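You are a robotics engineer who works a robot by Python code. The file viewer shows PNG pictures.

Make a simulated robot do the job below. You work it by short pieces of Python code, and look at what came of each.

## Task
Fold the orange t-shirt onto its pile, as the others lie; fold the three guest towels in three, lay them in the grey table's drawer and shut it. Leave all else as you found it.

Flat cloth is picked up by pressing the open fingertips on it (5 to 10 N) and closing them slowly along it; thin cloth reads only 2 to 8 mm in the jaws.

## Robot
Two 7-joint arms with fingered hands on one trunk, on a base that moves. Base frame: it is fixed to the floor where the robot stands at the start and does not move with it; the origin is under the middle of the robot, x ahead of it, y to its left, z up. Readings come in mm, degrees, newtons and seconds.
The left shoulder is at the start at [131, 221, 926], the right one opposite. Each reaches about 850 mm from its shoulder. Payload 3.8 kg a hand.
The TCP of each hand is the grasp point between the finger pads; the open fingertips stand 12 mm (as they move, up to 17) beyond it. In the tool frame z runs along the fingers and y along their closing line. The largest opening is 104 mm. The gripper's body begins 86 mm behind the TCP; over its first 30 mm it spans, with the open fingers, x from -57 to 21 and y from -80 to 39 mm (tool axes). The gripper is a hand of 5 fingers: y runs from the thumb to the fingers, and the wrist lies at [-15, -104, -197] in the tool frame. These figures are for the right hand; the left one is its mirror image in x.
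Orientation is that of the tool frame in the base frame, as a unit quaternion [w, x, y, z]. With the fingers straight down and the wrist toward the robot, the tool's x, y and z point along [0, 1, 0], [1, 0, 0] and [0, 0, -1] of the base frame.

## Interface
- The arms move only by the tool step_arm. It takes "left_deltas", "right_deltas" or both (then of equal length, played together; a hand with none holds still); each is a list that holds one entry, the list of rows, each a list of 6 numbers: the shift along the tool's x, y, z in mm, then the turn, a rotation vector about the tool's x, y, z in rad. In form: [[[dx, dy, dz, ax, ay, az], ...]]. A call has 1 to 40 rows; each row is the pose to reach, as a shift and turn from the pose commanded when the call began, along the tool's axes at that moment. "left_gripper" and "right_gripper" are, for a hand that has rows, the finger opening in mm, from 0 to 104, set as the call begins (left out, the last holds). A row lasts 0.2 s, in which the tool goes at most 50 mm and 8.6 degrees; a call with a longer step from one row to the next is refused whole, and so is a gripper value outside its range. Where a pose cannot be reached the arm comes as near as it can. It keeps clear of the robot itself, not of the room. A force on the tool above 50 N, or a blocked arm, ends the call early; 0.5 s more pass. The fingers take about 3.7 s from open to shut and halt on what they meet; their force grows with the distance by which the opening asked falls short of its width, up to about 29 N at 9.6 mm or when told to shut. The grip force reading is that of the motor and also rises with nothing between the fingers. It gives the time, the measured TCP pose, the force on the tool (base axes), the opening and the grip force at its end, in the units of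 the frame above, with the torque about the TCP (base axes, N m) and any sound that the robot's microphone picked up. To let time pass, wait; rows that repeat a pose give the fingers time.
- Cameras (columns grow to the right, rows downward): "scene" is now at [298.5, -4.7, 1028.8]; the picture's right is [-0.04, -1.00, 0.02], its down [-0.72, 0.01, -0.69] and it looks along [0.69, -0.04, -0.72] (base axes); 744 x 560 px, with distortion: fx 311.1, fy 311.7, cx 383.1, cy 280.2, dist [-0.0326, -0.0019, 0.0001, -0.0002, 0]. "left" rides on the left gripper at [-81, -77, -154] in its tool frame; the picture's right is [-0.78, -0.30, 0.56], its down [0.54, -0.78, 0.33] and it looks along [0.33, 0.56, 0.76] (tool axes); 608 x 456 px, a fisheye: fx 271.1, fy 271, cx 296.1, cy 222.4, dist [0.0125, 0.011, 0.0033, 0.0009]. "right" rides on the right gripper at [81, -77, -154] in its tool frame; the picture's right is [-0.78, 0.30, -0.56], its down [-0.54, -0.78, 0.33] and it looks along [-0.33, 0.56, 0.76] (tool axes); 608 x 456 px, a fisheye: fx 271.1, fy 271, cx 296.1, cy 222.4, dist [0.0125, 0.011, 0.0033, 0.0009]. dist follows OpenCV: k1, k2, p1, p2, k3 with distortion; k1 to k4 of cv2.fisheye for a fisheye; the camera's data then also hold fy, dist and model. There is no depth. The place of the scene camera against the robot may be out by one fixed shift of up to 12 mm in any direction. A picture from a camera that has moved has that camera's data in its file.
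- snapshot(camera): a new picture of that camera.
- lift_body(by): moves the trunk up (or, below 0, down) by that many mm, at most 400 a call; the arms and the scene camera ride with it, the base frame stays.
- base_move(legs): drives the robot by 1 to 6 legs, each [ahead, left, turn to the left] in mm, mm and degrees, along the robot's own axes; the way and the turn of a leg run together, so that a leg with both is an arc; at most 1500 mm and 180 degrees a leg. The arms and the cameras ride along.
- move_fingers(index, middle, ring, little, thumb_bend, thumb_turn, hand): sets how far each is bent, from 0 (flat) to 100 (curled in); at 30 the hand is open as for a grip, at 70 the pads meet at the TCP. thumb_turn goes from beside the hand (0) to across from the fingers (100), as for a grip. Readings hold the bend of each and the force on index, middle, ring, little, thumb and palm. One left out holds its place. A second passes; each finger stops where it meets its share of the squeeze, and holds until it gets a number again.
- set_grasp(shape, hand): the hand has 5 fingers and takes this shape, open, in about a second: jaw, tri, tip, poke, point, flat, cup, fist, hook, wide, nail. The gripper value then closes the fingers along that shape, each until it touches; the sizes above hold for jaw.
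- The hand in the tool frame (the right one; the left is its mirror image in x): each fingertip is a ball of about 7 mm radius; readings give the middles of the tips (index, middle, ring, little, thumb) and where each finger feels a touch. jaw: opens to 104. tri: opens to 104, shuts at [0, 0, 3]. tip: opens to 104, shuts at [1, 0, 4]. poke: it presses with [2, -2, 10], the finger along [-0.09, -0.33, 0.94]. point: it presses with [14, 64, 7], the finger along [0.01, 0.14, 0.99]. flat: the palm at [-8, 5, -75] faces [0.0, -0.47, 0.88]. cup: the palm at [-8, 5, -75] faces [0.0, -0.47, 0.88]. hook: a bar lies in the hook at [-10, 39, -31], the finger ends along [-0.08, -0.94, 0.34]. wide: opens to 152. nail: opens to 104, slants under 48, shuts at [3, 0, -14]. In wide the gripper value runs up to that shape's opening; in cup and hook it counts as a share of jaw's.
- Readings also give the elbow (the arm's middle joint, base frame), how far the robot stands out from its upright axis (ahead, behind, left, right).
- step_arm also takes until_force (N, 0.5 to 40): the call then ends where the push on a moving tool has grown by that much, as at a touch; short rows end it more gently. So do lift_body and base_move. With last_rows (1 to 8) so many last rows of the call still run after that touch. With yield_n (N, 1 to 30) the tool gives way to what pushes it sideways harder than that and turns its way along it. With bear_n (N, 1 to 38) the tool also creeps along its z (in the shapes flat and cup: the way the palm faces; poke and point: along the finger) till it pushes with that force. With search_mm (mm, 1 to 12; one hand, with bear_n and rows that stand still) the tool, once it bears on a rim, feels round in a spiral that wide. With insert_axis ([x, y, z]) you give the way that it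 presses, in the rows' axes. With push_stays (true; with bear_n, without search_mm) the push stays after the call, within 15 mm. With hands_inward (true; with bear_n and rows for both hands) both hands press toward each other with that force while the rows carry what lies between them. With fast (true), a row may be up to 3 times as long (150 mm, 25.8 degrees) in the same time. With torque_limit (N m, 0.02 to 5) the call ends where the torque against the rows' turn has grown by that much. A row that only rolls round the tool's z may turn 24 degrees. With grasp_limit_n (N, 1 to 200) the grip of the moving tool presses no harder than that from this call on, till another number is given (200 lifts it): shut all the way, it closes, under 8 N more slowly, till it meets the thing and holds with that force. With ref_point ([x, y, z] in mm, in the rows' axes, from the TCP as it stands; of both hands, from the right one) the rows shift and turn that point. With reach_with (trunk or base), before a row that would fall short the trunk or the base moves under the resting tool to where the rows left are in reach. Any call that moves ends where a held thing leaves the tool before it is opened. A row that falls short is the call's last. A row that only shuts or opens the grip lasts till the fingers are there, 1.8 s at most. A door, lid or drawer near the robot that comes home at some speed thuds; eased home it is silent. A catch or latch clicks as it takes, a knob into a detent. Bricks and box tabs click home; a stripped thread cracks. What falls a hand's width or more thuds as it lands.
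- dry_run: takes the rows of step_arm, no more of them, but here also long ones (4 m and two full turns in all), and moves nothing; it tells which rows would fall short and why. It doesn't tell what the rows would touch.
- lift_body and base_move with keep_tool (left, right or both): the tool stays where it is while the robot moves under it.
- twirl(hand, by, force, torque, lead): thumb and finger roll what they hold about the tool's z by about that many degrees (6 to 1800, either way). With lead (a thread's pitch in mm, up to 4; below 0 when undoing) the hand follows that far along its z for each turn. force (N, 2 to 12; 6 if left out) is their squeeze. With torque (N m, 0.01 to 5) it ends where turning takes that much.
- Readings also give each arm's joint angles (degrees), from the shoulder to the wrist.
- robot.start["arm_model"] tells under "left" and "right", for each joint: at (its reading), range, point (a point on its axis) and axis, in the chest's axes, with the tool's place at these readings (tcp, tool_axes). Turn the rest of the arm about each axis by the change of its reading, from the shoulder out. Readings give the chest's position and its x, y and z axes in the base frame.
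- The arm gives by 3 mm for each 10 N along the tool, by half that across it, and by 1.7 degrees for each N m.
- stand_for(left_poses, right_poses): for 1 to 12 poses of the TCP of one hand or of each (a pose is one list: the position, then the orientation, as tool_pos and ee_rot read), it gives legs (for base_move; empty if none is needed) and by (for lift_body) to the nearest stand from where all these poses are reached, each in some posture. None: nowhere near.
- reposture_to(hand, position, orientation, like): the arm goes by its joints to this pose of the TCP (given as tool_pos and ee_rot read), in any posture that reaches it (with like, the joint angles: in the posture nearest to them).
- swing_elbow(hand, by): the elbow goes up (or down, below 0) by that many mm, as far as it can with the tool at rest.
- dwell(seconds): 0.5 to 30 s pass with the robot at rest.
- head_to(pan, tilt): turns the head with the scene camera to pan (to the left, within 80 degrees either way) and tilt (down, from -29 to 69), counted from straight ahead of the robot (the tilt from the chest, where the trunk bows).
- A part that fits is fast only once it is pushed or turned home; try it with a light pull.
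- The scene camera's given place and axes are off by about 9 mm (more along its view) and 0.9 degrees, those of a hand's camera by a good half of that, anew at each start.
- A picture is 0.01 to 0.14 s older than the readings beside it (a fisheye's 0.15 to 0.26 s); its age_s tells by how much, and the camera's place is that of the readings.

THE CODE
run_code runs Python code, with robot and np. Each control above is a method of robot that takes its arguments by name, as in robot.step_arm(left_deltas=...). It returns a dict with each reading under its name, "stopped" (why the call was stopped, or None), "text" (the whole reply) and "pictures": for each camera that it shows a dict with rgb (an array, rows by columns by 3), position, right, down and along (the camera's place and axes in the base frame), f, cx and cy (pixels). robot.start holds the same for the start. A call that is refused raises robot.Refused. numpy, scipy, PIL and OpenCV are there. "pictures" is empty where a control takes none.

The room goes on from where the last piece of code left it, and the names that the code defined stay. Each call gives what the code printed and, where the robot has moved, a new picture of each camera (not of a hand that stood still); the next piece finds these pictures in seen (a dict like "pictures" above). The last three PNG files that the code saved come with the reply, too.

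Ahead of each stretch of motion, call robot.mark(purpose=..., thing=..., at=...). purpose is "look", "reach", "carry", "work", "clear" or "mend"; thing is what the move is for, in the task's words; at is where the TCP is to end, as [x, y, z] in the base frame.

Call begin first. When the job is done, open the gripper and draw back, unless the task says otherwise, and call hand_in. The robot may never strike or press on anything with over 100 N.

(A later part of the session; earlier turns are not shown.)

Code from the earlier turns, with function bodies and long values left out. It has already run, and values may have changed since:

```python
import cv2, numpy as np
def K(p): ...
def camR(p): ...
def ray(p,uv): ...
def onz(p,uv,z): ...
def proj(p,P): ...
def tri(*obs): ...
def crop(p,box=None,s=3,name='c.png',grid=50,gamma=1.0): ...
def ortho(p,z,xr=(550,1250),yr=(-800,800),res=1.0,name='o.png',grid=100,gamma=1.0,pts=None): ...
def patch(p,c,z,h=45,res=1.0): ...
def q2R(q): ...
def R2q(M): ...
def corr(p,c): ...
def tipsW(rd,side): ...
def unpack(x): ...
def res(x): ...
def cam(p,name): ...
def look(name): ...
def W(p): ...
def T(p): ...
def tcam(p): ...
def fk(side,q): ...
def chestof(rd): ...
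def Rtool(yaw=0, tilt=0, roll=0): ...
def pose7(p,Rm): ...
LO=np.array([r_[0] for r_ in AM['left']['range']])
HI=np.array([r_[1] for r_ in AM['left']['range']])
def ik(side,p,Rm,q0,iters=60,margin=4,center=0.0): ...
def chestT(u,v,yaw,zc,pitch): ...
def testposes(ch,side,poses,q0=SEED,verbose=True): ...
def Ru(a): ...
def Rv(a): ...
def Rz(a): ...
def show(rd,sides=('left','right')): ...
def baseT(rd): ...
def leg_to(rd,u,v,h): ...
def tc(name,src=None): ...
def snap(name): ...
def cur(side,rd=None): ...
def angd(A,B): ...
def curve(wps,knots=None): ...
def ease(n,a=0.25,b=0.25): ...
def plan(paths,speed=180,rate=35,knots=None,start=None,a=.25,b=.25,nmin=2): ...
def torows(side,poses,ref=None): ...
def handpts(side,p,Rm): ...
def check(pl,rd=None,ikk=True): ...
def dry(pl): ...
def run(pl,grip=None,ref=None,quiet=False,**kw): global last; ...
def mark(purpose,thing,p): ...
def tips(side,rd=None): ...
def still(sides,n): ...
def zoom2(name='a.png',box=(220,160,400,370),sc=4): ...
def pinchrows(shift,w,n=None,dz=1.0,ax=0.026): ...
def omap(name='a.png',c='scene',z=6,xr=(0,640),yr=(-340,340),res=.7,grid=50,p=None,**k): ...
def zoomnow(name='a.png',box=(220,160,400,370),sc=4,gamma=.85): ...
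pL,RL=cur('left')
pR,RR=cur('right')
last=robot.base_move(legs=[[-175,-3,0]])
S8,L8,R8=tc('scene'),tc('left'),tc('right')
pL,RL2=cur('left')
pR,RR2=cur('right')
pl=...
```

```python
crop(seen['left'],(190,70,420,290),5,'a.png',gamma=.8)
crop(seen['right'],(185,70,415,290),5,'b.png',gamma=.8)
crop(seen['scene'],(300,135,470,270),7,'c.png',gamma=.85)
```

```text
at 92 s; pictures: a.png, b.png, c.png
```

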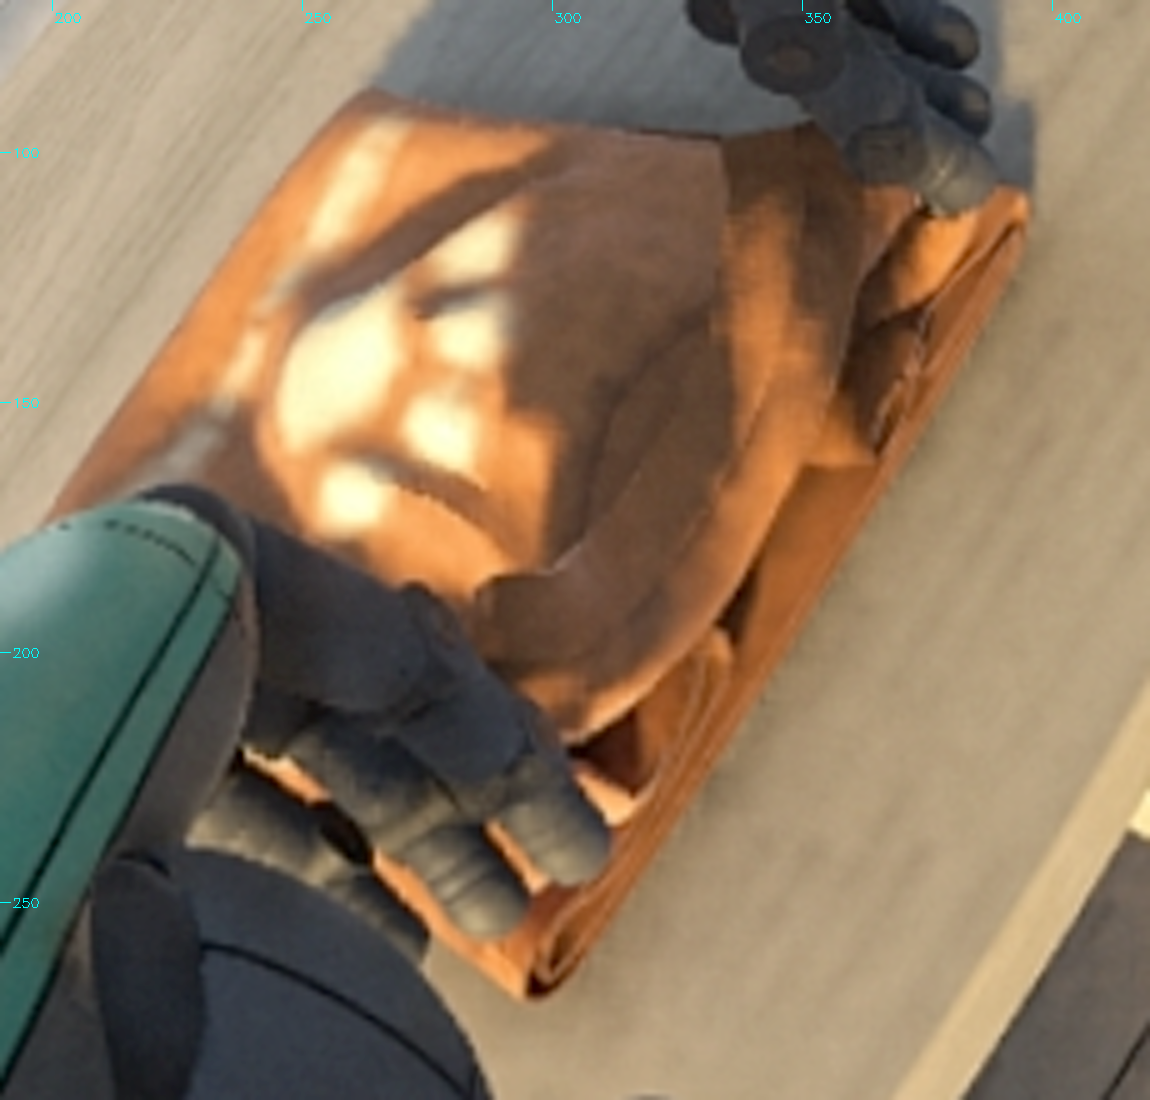

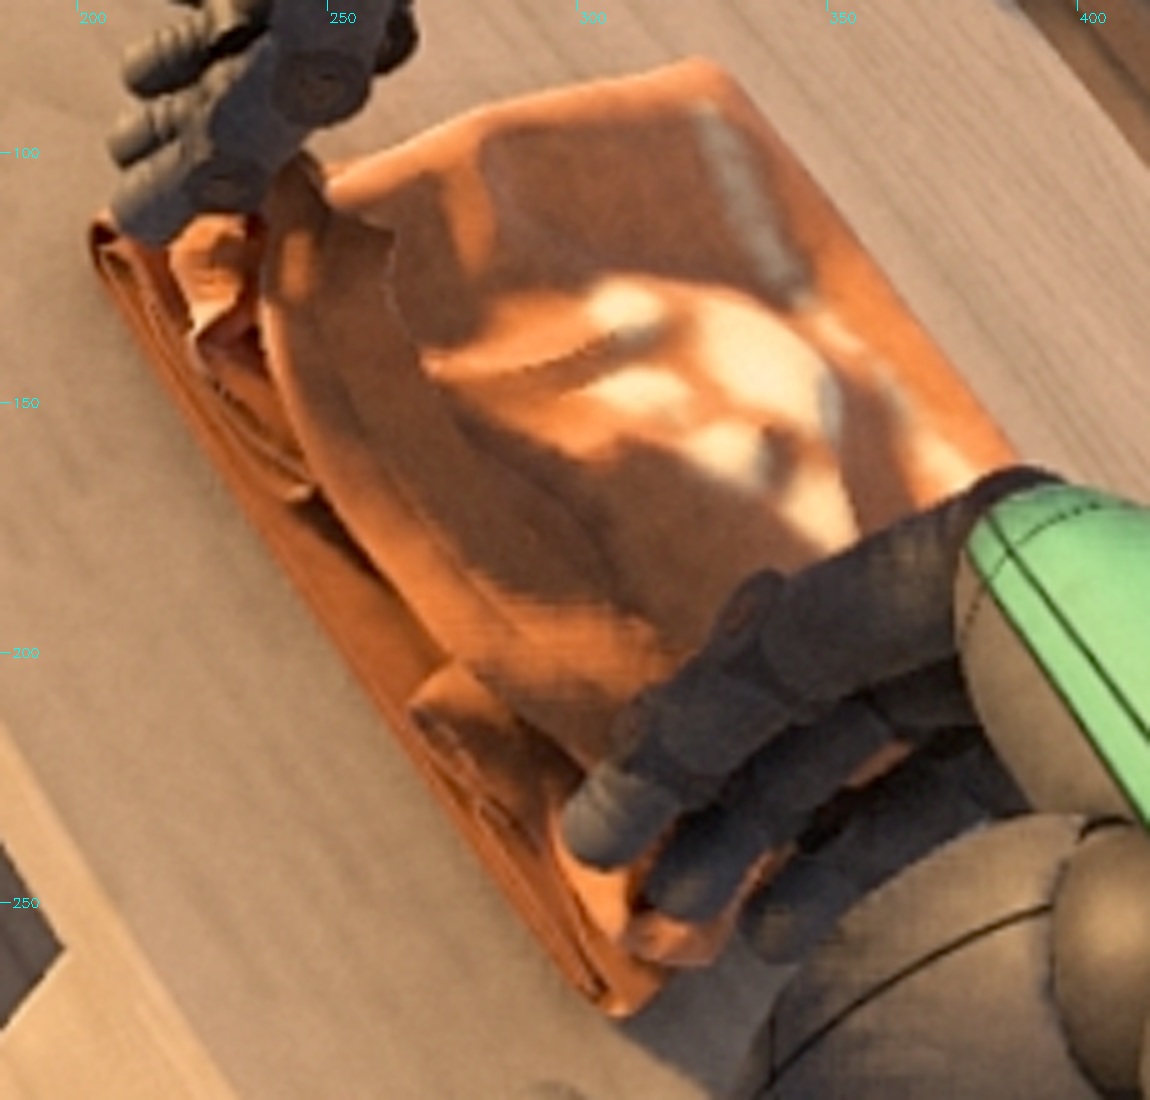

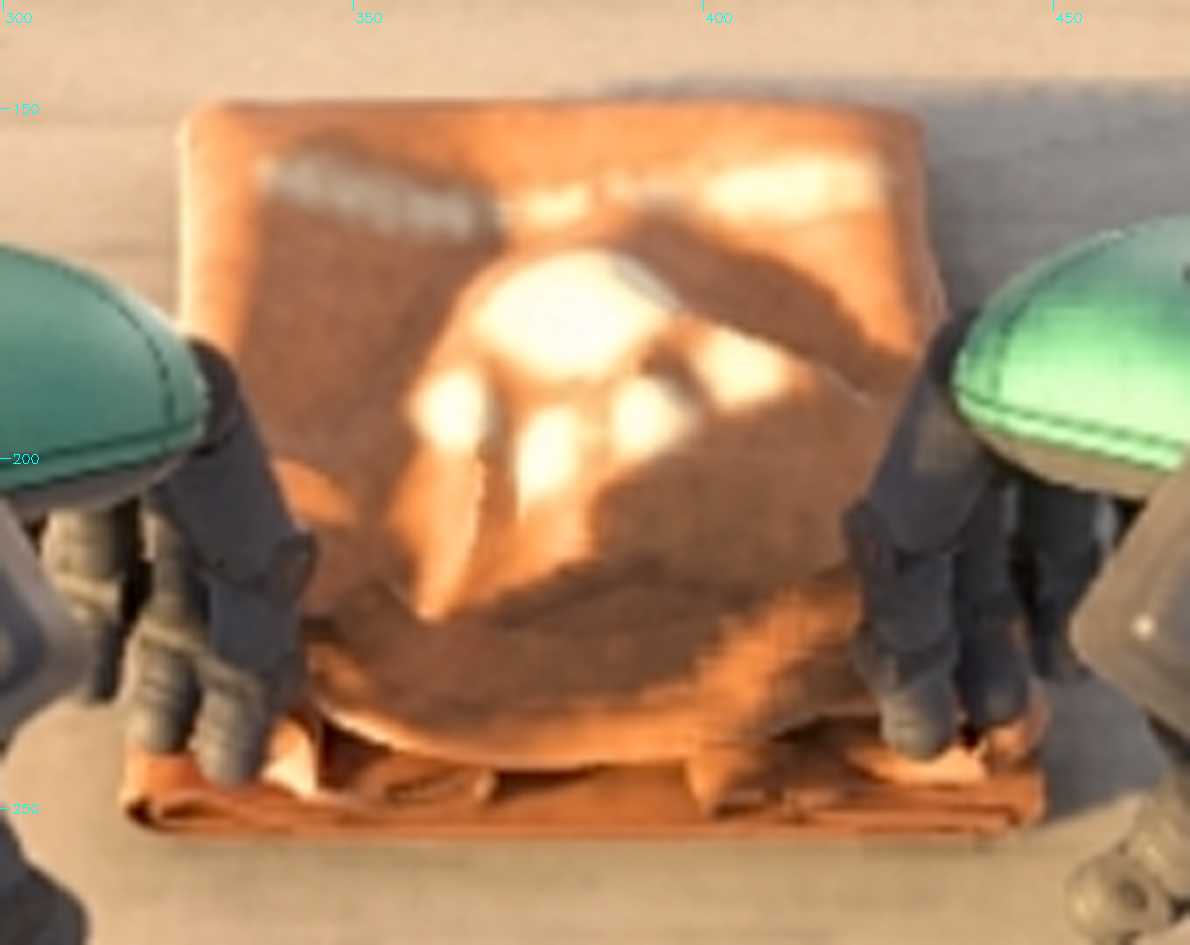

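```python
S9,L9,R9=tc('scene'),tc('left'),tc('right')
print('collar tip L',tri((L9,(285.5,187)),(R9,(263,116)),(S9,(354,218))))
print('paw',tri((L9,(258,144)),(R9,(338,142)),(S9,(381,179))))
print('toe',tri((L9,(278,155)),(R9,(312,147)),(S9,(378,199))))
def stereo(pa,pb,xr,yr,zs=np.arange(0,90,2.),res=1.5,win=7,extra=()):
    best=None
    C=[]
    for z in zs:
        G=[]
        for p in (pa,pb)+tuple(extra):
            g=ortho(p,z,xr=xr,yr=yr,res=res,name=None,grid=0).astype(np.float32).mean(2)
            g=np.log(g+8);g=cv2.GaussianBlur(g,(0,0),.8)
            m=cv2.GaussianBlur(g,(0,0),win);g=g-m;G.append(g/np.sqrt(cv2.GaussianBlur(g*g,(0,0),win)+2e-4))
        c=0;k=0
        for i in range(len(G)):
            for j in range(i): c=c+cv2.GaussianBlur(G[i]*G[j],(0,0),win*.7);k+=1
        C.append(c/k)
    C=np.array(C);return zs[C.argmax(0)],C.max(0)
H,Q=stereo(L9,R9,(40,320),(-120,120),extra=(S9,))
np.set_printoptions(linewidth=200)
print('v',np.arange(120,-120,-15))
for i in range(0,H.shape[0],10): print(int(320-i*1.5),np.where(Q[i,::10]>.35,H[i,::10],-1).astype(int))
```

```text
collar tip L (array([81.5, 34.6, 62.8]), [4.1, 3.5, 0.6])
paw (array([197.7,  -1. ,  28.7]), [2.2, 2.8, 0.9])
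toe (array([149.5,   3.4,  31.2]), [3.7, 4.0, 0.5])
v [ 120  105   90   75   60   45   30   15    0  -15  -30  -45  -60  -75  -90 -105]
320 [22 22  8  6 -1  6  4  6 -1 -1 52 -1 18 -1 -1 16]
305 [-1 -1 14 14 -1  8 -1 -1 -1 -1 -1 -1 -1 -1 -1 22]
290 [-1 -1 -1 -1  4 14 -1 -1 -1 -1 -1 -1 30 -1 -1 30]
275 [-1 -1 -1 -1 -1 22 -1 -1  4 -1 -1 10 -1 -1 -1 40]
260 [-1 -1 -1 -1 72 -1  0  0 12 -1 -1 18 -1 38 -1 -1]
245 [-1 -1 -1 -1 -1  0  6  2  0 -1 16 26 -1 -1 -1 -1]
230 [-1 -1 24 28 -1  0 10 10 10  4 24 36 -1 -1 -1 -1]
215 [-1 -1 28 58 -1  6 14 16 20 16 32 48 -1 -1  2 -1]
200 [-1 -1 -1 68 -1 12 14 24 28 26 40 60 -1 -1 12 -1]
185 [-1 -1 -1 78 -1 16 18 18 36 44 48 26 -1 -1 -1 -1]
170 [-1 -1 -1 84 -1 18 22 24 46 16 56 36 -1 -1 -1  8]
155 [-1 -1 -1 -1 12 18 24 26 24 20 44 48 -1 -1 -1 -1]
140 [-1 -1 -1 -1 22 24 22 26  4 26 32 -1 -1 -1 -1 -1]
125 [-1 -1 -1 -1 -1 -1 28 28 14 16 10 -1 -1 -1 -1 16]
110 [-1 -1 -1 -1 -1 -1 -1 -1 22  0 20 18 -1 -1 44 22]
95 [30 -1 -1 -1 -1 -1 -1 -1 -1  2 20 28  0 -1 60 -1]
80 [-1 -1 -1 68 -1 -1 -1 -1 -1 20 24 14 16 -1 68 62]
65 [-1  0  6 50 82 44 -1 -1 -1 -1 -1 32 28 60 72 86]
50 [-1 14 10 52  4  6  0  0  4  2  8 14 10 64 64 -1]
at 92 s; pictures: none, as the robot has not moved
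```

```python
Rq=Rtool(30,0,0)
pl=plan({'right':[((62,-52,88),Rq),((97,-20,76),Rq),((100,-16,49),Rq),((62,-16,42),Rq),((5,-18,37),Rq),((8,-45,58),Rtool(32,3)),((58,-82,62),Rtool(34,7))],
         'left':[((36,104,68),Rtool(-29)),((42,122,72),Rtool(-27)),((46,126,72),Rtool(-25)),((50,126,72),Rtool(-23,2)),((53,122,70),Rtool(-21,4)),((56,104,66),Rtool(-19,6)),((62,76,62),Rtool(-16,7))]},speed=130,rate=35,knots=[0,1.1,2.1,2.8,3.7,4.9,5.7,6.9],a=.15,b=.2)
check(pl);dry(pl)
mark("work","orange t-shirt, turn collar forward",(5,-18,37))
run(pl,grip={'left':52,'right':58})
omap(p=snap('scene'),z=15,xr=(0,400),yr=(-200,200),res=.45)
zoomnow('b.png',box=(180,70,430,330),sc=3)
```

```text
right rows 19 body zmin 87 ikerr 0 elbow zmin 264 qend [102  63 -96 136  52 -54  52]
left rows 19 body zmin 103 ikerr 0 elbow zmin 214 qend [ 81  56 -75 138  39 -77  67]
every row is in reach
left fingertips at the last pose, as now bent (base frame): [[747.0, 125.0, 859.0], [753.0, 141.0, 859.0], [759.0, 156.0, 864.0], [765.0, 169.0, 876.0], [704.0, 147.0, 854.0]]
right fingertips at the last pose, as now bent (base frame): [[730.0, -1.0, 859.0], [739.0, -16.0, 859.0], [747.0, -30.0, 863.0], [756.0, -43.0, 876.0], [691.0, -31.0, 854.0]]
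t 96.6 stopped None base [268.0, 85.1, -3.9] trunk [-162.0, 294.0] chest [-357.2   -3.8  287.2] pitch 12.9 out [520.0, 370.0, 510.0, 530.0]
  right [ 58.1 -82.1  61.5] F [-0.2  0.1  0.2] w 56.6 g 0.0 ff [0.0, 0.1, 0.1, 0.0, 0.0, 0.1] q [102  62 -96 136  52 -55  52] elb [-158 -470  273]
  left [61.6 75.8 61.3] F [-0.3  0.2 -0.1] w 50.4 g 0.1 ff [0.0, 0.1, 0.1, 0.0, 0.1, 0.1] q [ 81  56 -76 138  38 -77  67] elb [-142  443  214]
   right off [ 0.1 -0.1 -0.5] ang 0.6
   left off [-0.4 -0.2 -0.7] ang 0.2
["left joints allow a turn about the tool's z of: [230.0, -100.0]", "right joints allow a turn about the tool's z of: [120.0, -210.0]"]
at 97 s; pictures: scene, right, left, a.png, b.png
```

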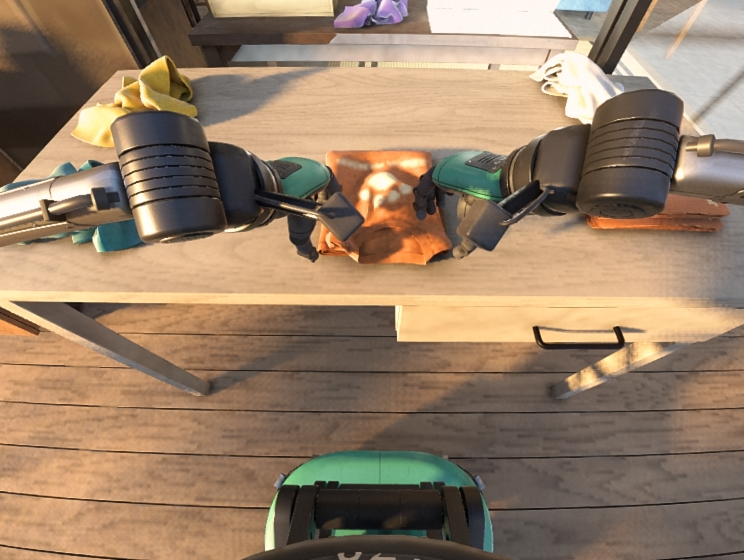

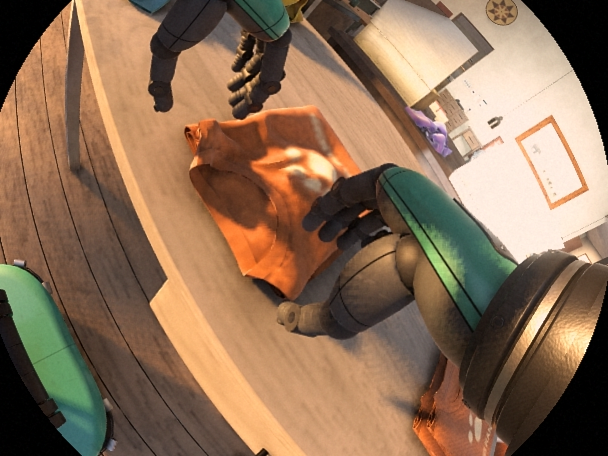

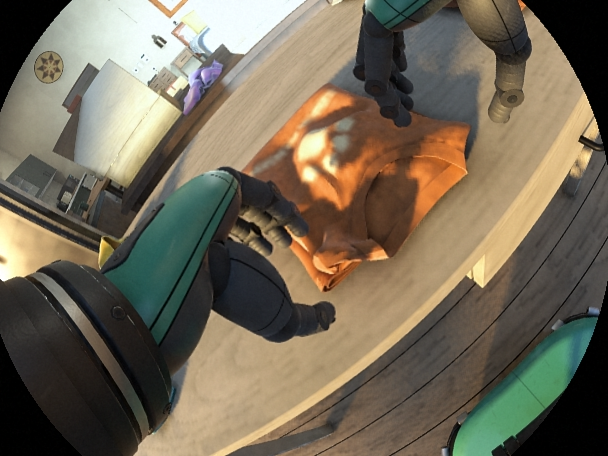

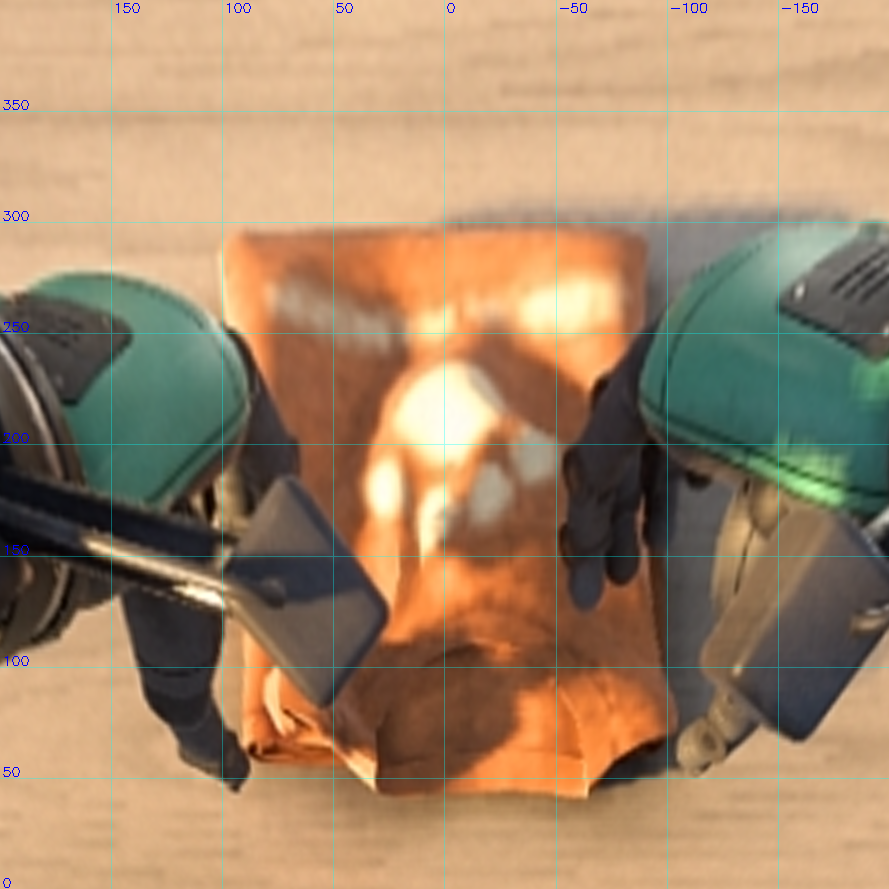

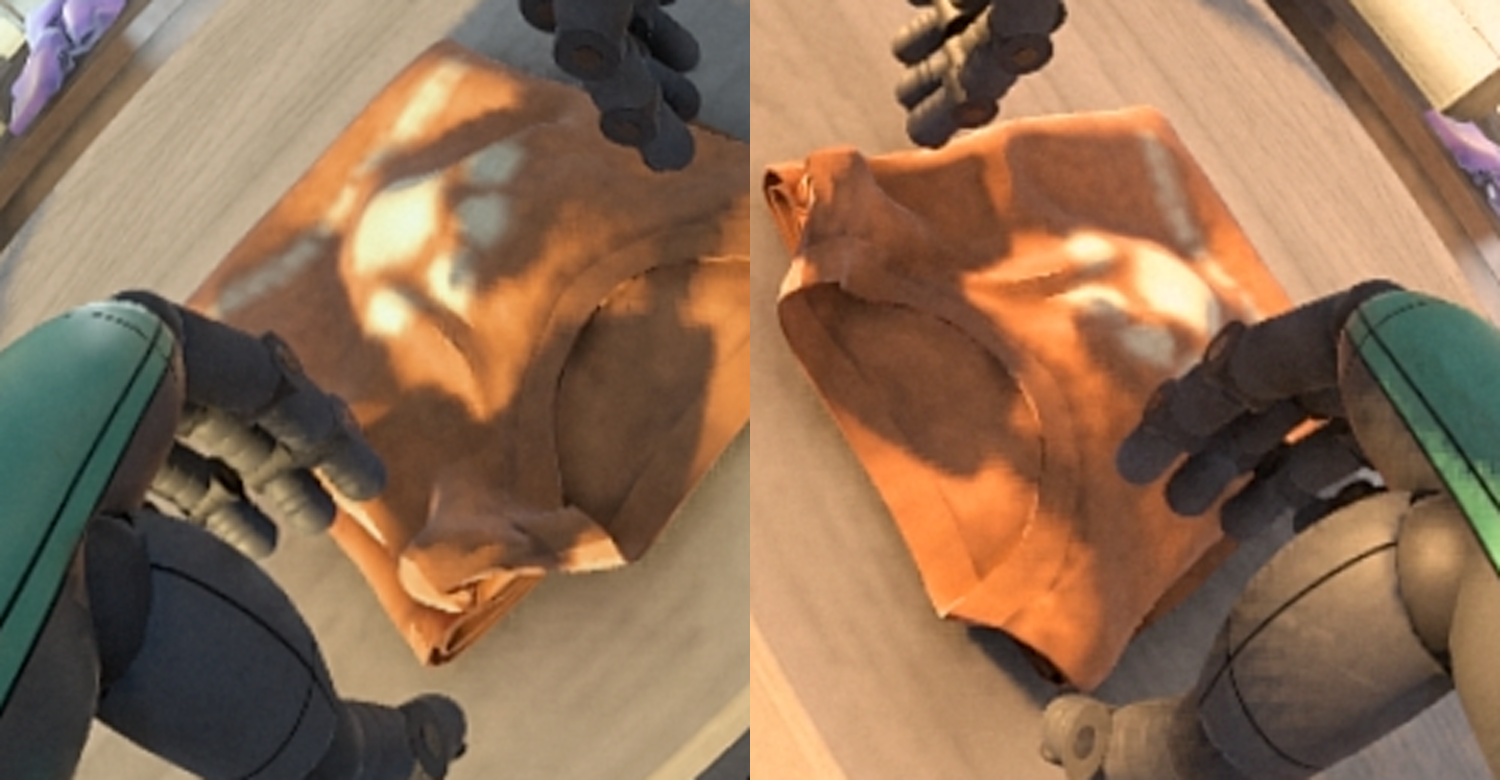

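```python
def pitchof(zc): return float(np.interp(zc,[942.5,1085,1240,1400],[25.5,13,0.3,0.25]))
def stand(u,v,yaw,zc): return chestT(u,v,yaw,zc,pitchof(zc))
def follow(ch,side,poses,q0):
    c,Rc=ch;q=np.array(q0,float);we=0;Q=[];E=[]
    for p,Rm in poses:
        q,ep,er,pts=ik(side,Rc.T@(np.array(p,float)-c),Rc.T@Rm,q,iters=25,margin=2)
        we=max(we,ep+er*3);Q.append(q);E.append(Rc@pts[3]+c)
    Q=np.array(Q);return we,np.minimum(Q-LO,HI-Q).min(0),Q,np.array(E)
yL,yR=-24,36
for st in [(-330,-400,-15,1150),(-300,-330,-25,1150),(-300,-250,-35,1150),(-330,-450,0,1150),(-330,-330,-25,1085),(-300,-330,-25,1230)]:
    ch=stand(*st)
    for sd,yaw,uu in (('left',yL,281),('right',yR,153)):
        off=np.array([66 if sd=='left' else -62,0,0])
        seq=[]
        for a in np.linspace(0,-90,7):
            cen=np.array([215,-548,255.]);seq.append((cen+Rz(a+90)@off,Rtool(yaw+a,8)))
        seq+=[((uu,-520,200),Rtool(yaw-90,8)),((uu,-440,150),Rtool(yaw-90,10)),((uu,-372,58),Rtool(yaw-90,12)),((uu,-310,75),Rtool(yaw-90,0))]
        we,mg,Q,E=follow(ch,sd,seq[2:],last[sd+'_joint angles'])
        print(st,sd,'err %.0f'%we,'margin',mg.astype(int),'qend',Q[-2].astype(int),'elbow z',int(E[:,2].min()))
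```

```text
(-330, -400, -15, 1150) left err 47 margin [65 19 77  2 53 11 63] qend [  85   12  -62    4  110  -99 -108] elbow z 293
(-330, -400, -15, 1150) right err 41 margin [54  2 44 31 95  3 46] qend [  89  -20 -102   67   47 -109  125] elbow z 266
(-300, -330, -25, 1150) left err 0 margin [74 41 77 38 48 29 93] qend [ 65  48 -58  71 115 -75 -78] elbow z 242
(-300, -330, -25, 1150) right err 6 margin [52  2 37 32 88  5 41] qend [  98  -18 -109   81   55 -102  130] elbow z 273
(-300, -250, -35, 1150) left err 0 margin [ 74  43  77  41  48  32 100] qend [ 61  54 -55  76 115 -68 -71] elbow z 245
(-300, -250, -35, 1150) right err 0 margin [50  2 35 43 77 19 46] qend [ 101  -16 -111   84   54  -94  125] elbow z 345
(-330, -450, 0, 1150) left err 47 margin [65  9 76  3 54 17 61] qend [  86    1  -63    5  108  -97 -110] elbow z 298
(-330, -450, 0, 1150) right err 0 margin [45  2 32 20 85  2 32] qend [ 101  -15 -114   70   70 -105  139] elbow z 344
(-330, -330, -25, 1085) left err 0 margin [ 61  35  84  32  50  20 100] qend [ 73  49 -50  73 113 -83 -71] elbow z 185
(-330, -330, -25, 1085) right err 27 margin [39  2 41 39 82  8 44] qend [ 114  -19 -105   80   65 -103  127] elbow z 304
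(-300, -330, -25, 1230) left err 0 margin [83 31 68 23 45 32 78] qend [ 60  35 -64  47 118 -74 -93] elbow z 310
(-300, -330, -25, 1230) right err 16 margin [70  2 34 36 95 14 46] qend [  76  -20 -112   66   42  -95  125] elbow z 316
at 97 s; pictures: none, as the robot has not moved
```

```python
RgL=Rtool(-24,8,-2);RgR=Rtool(36,8,2)
pl=plan({'left':[((82,68,50),RgL),((85,67,24),RgL)],'right':[((80,-75,50),RgR),((82,-73,24),RgR)]},speed=90,rate=25,knots=[0,1,2])
dry(pl)
mark("reach","folded orange t-shirt",(85,67,20))
run(pl,grip={'left':52,'right':52})
last=robot.step_arm(**still(('left','right'),5),bear_n=8);show(last)
print(tips('left'),tips('right'),last['left_moment'],last['right_moment'])
zoomnow(box=(200,130,430,370),sc=3.2)
```

```text
every row is in reach
left fingertips at the last pose, as now bent (base frame): [[776.0, 107.0, 824.0], [784.0, 122.0, 823.0], [791.0, 138.0, 827.0], [798.0, 150.0, 838.0], [720.0, 144.0, 816.0]]
right fingertips at the last pose, as now bent (base frame): [[764.0, 14.0, 824.0], [773.0, 0.0, 824.0], [782.0, -15.0, 827.0], [791.0, -28.0, 839.0], [706.0, -30.0, 814.0]]
t 98.0 stopped None base [268.0, 85.1, -3.9] trunk [-162.0, 294.0] chest [-357.    -3.9  286.5] pitch 13.0 out [540.0, 370.0, 510.0, 520.0]
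  left [84.6 67.2 24.2] F [-0.1  0.1  0.5] w 50.5 g 0.0 ff [0.0, 0.0, 0.0, 0.0, 0.1, 0.1] q [ 77  57 -77 132  38 -62  57] elb [-150  446  202]
  right [ 81.6 -72.5  23.8] F [-0.3 -0.1  0.8] w 51.1 g 0.1 ff [0.2, 0.0, 0.1, 0.0, 0.0, 0.1] q [ 98  60 -99 129  48 -45  50] elb [-147 -463  259]
   left off [-0.4  0.2  0.2] ang 0.3
   right off [-0.4  0.5 -0.2] ang 0.2
["left joints allow a turn about the tool's z of: [220.0, -110.0]", "right joints allow a turn about the tool's z of: [130.0, -210.0]"]
t 99.4 stopped None base [267.9, 85.1, -3.9] trunk [-162.0, 294.0] chest [-357.8   -4.1  286.6] pitch 12.9 out [540.0, 370.0, 510.0, 520.0]
  left [84.8 66.3 20. ] F [-0.8  1.3  6.9] w 52.6 g 0.1 ff [0.0, 0.0, 0.0, 0.0, 4.4, 0.1] q [ 76  56 -78 131  37 -62  58] elb [-149  444  200]
  right [ 81.9 -71.6  16.6] F [-0.5 -0.4  4.7] w 51.9 g 0.0 ff [0.1, 0.0, 0.1, 0.0, 1.9, 0.0] q [  97   59 -100  129   46  -45   51] elb [-145 -461  255]
[[112.4  46.2  21.6]
 [119.8  62.9  20.2]
 [126.6  78.   23.6]
 [131.5  91.4  35.1]
 [ 53.7  79.9  12.7]] [[105.1 -46.7  18. ]
 [115.  -60.6  17.1]
 [124.9 -75.   20.1]
 [135.7 -86.5  31.7]
 [ 55.2 -91.3   7.9]] [0.04, 0.02, 0.04] [-0.07, 0.06, 0.0]
at 100 s; pictures: scene, right, left, a.png
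```

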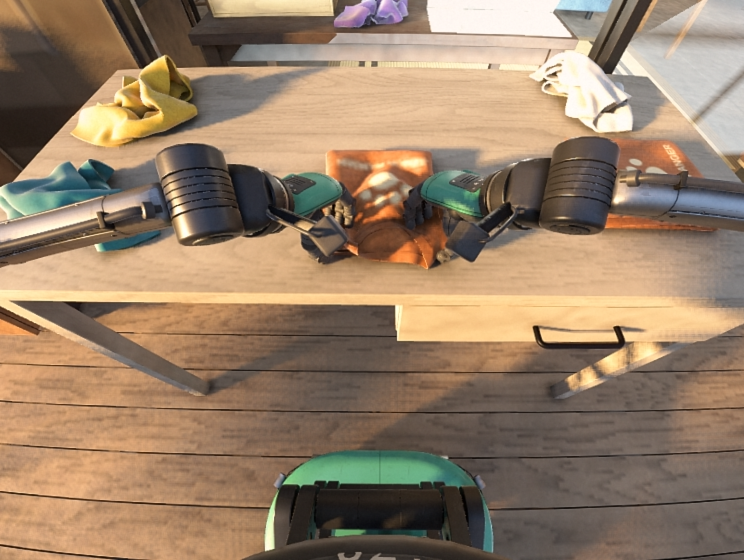

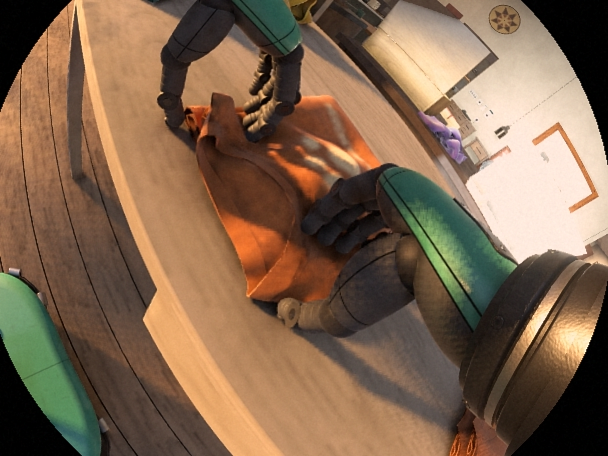

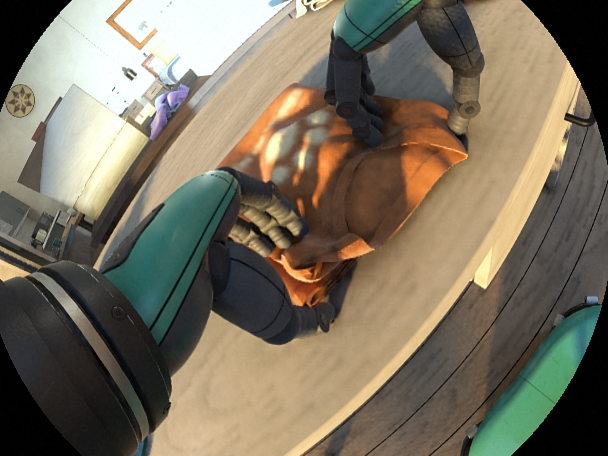

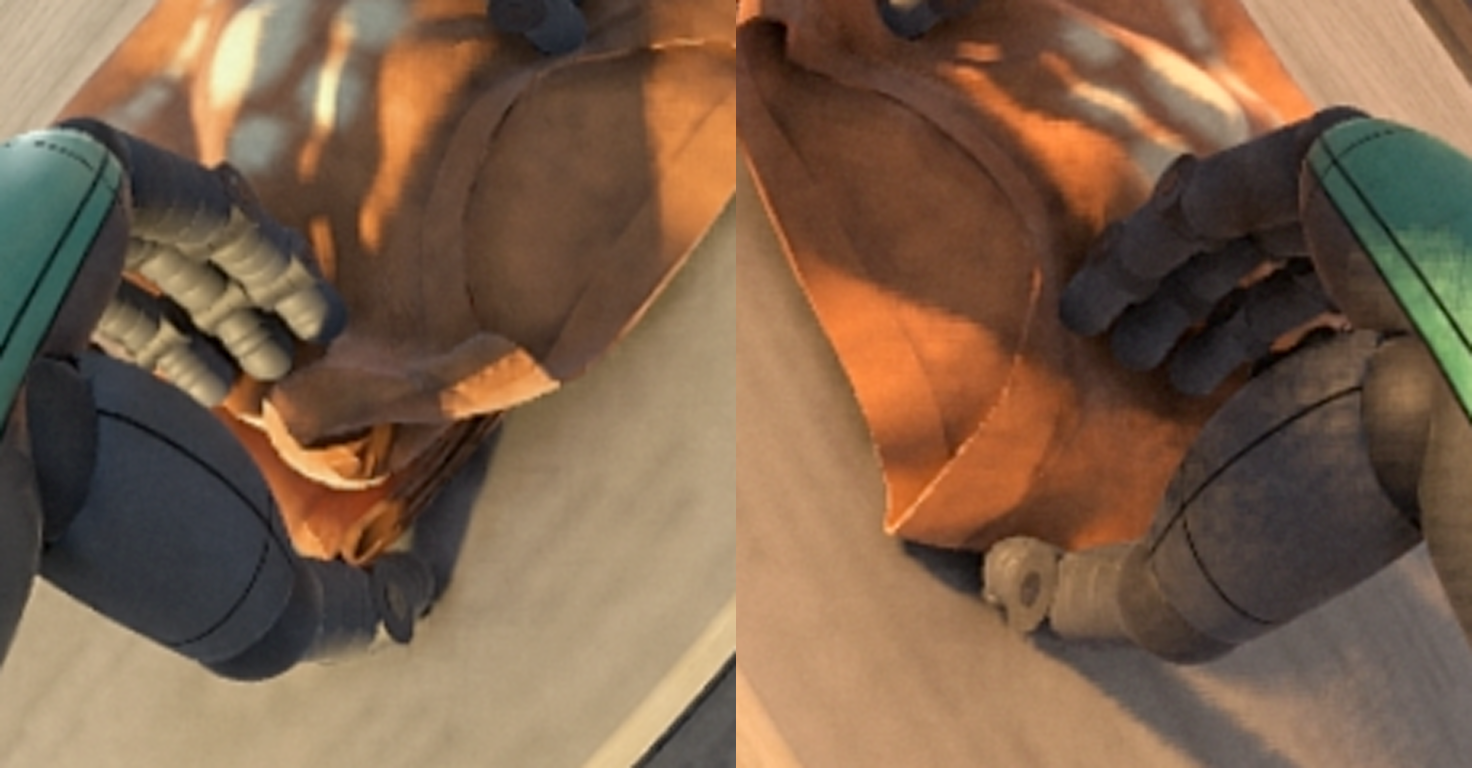

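```python
def pinchrows2(side,d,w,n=None,dz=1.0,ax=0.0):
    p,Rm=cur(side);m=w/28/.2;n=n or int(np.ceil(m))+2
    dl=Rm.T@np.array(d,float)
    return [[float(x) for x in np.r_[dl*min(1,(i+1)/m)+[0,0,dz],ax*min(1,(i+1)/2),0,0]] for i in range(n)]
mark("carry","folded orange t-shirt",(281,-372,58))
last=robot.step_arm(left_deltas=[pinchrows2('left',(20,-4,0),52,12,dz=1,ax=.015)],right_deltas=[pinchrows2('right',(19,5,0),52,12,dz=2,ax=.015)],left_gripper=0,right_gripper=0,bear_n=9);show(last)
zoomnow('b.png',box=(200,130,430,370),sc=3.2)
pL,RL=cur('left');pR,RR=cur('right')
pl=plan({'left':[(pL+[2,0,35],RL),(pL+[14,0,75],RL)],'right':[(pR+[2,0,37],RR),(pR+[14,0,78],RR)]},speed=80,rate=25,knots=[0,1,2.1])
run(pl)
zoomnow(box=(150,60,480,400),sc=2.3)
```

```text
t 103.0 stopped None base [268.0, 85.0, -3.9] trunk [-162.0, 294.0] chest [-358.9   -4.2  286.4] pitch 12.8 out [550.0, 370.0, 500.0, 510.0]
  left [104.   60.2  21.1] F [-1.3 -2.3  8.7] w 2.1 g 29.1 ff [0.0, 0.0, 0.0, 0.0, 0.1, 0.0] q [ 77  54 -77 126  40 -62  55] elb [-138  435  198]
  right [100.5 -64.3  16.7] F [-2.1  2.4  8.7] w 6.3 g 29.3 ff [0.1, 0.0, 0.0, 0.1, 0.0, 0.0] q [ 98  56 -99 124  49 -44  48] elb [-132 -450  255]
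t 106.6 stopped None base [268.0, 85.1, -3.9] trunk [-162.0, 294.0] chest [-356.7   -4.   286.5] pitch 13.0 out [560.0, 370.0, 500.0, 510.0]
  left [119.7  62.2  91.1] F [-0.1 -0.2 -0.1] w 1.1 g 28.6 ff [0.1, 0.0, 0.1, 0.0, 0.0, 0.1] q [ 84  52 -71 125  52 -68  50] elb [-123  429  221]
  right [116.9 -65.5  88. ] F [-0.2  0.1 -0.2] w 1.3 g 28.8 ff [0.0, 0.1, 0.0, 0.0, 0.0, 0.1] q [106  56 -94 122  65 -50  41] elb [-129 -449  285]
   left off [ 1.7  2.1 -5. ] ang 0.7
   right off [ 2.4 -1.2 -6.7] ang 0.6
["left joints allow a turn about the tool's z of: [210.0, -120.0]", "right joints allow a turn about the tool's z of: [140.0, -200.0]"]
at 107 s; pictures: scene, right, left, b.png, a.png
```

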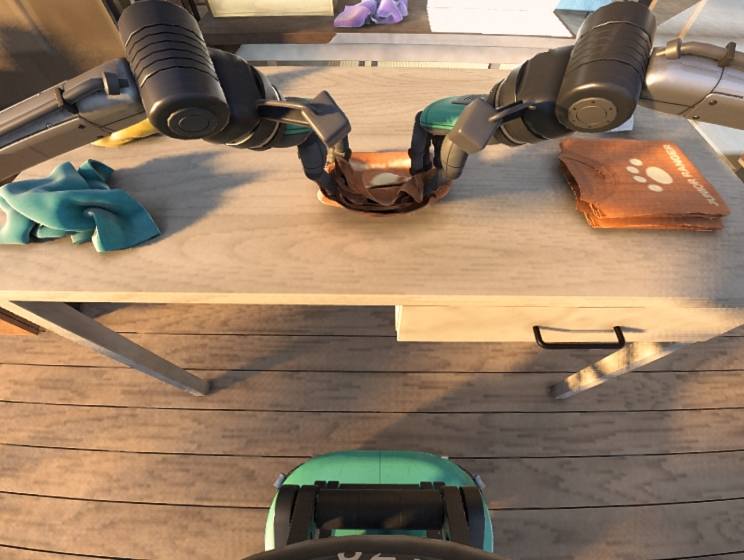

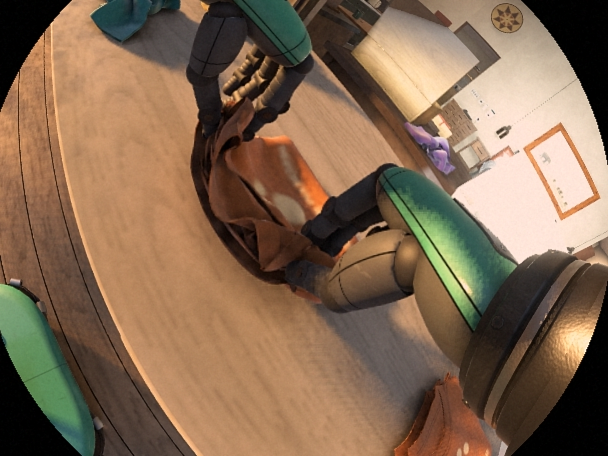

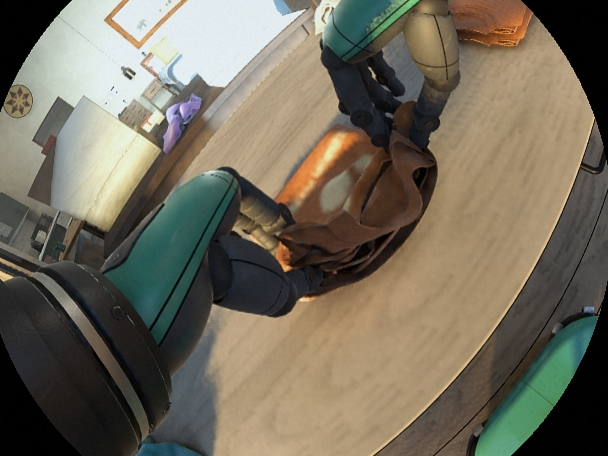

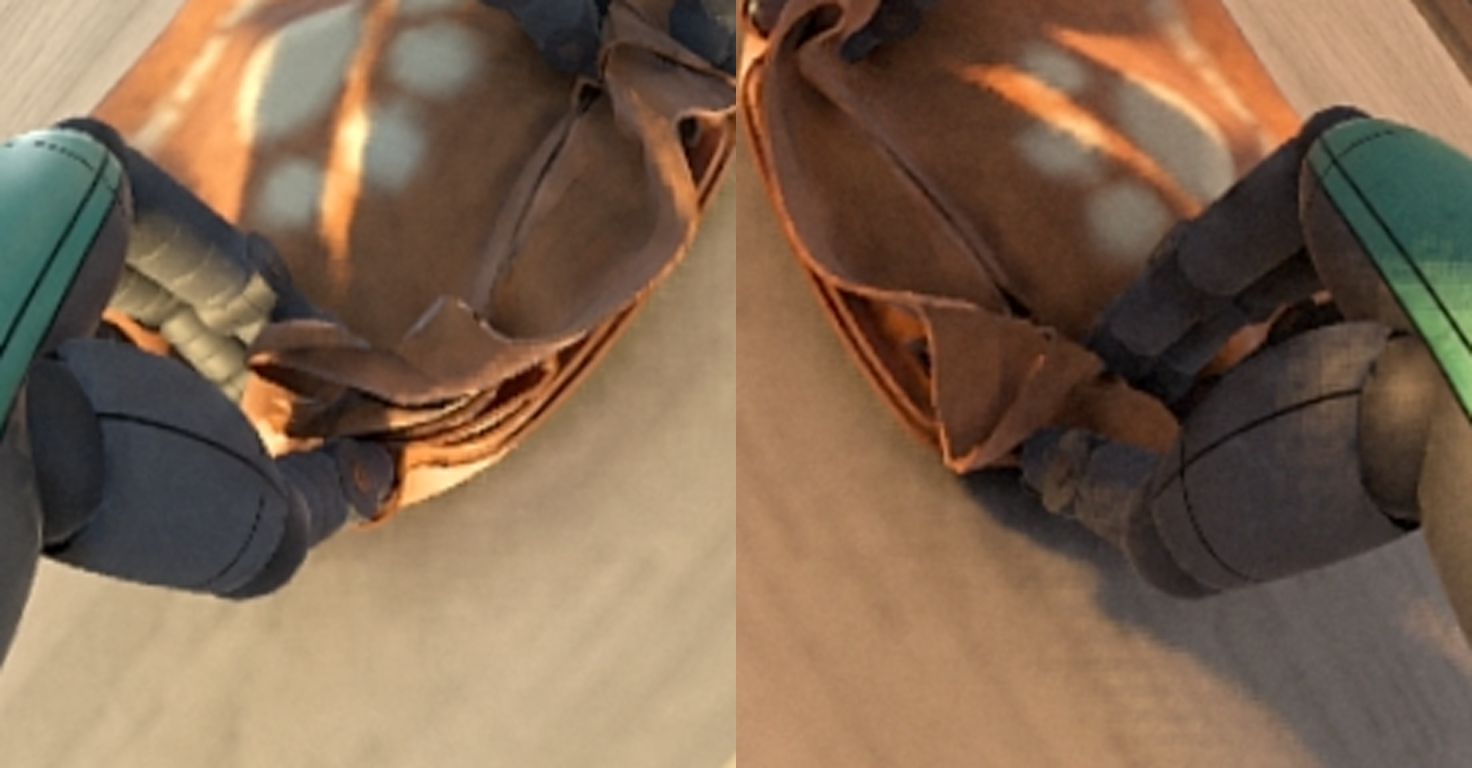

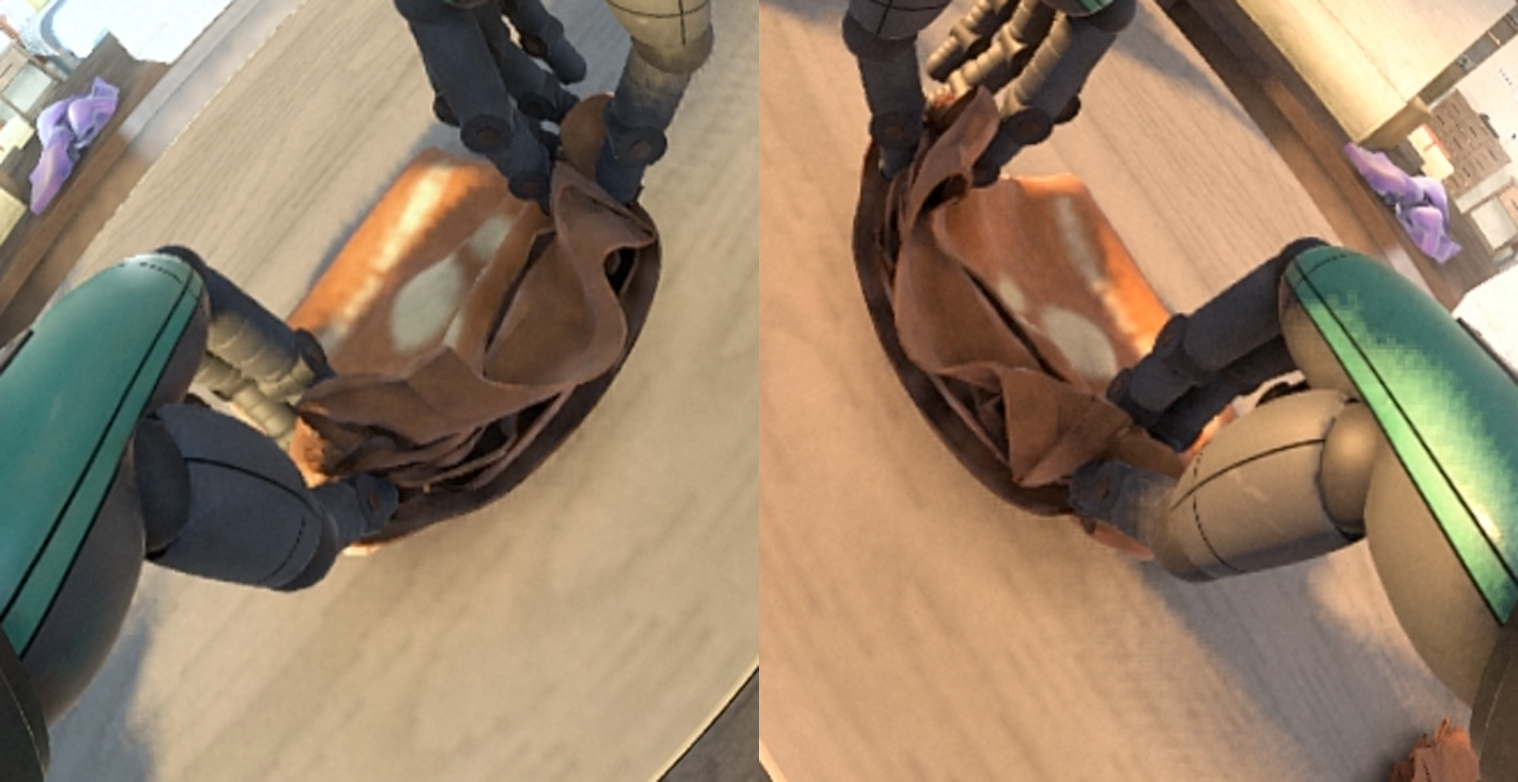

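```python
show(last)
Sx=snap('scene')
crop(Sx,(290,110,480,240),7,'a.png',gamma=.7)
crop(snap('left'),(240,80,470,330),4.5,'b.png',gamma=.6)
crop(snap('right'),(160,70,390,330),4.5,'c.png',gamma=.6)
```

```text
t 106.6 stopped None base [268.0, 85.1, -3.9] trunk [-162.0, 294.0] chest [-356.7   -4.   286.5] pitch 13.0 out [560.0, 370.0, 500.0, 510.0]
  left [119.7  62.2  91.1] F [-0.1 -0.2 -0.1] w 1.1 g 28.6 ff [0.1, 0.0, 0.1, 0.0, 0.0, 0.1] q [ 84  52 -71 125  52 -68  50] elb [-123  429  221]
  right [116.9 -65.5  88. ] F [-0.2  0.1 -0.2] w 1.3 g 28.8 ff [0.0, 0.1, 0.0, 0.0, 0.0, 0.1] q [106  56 -94 122  65 -50  41] elb [-129 -449  285]
at 107 s; pictures: a.png, b.png, c.png
```

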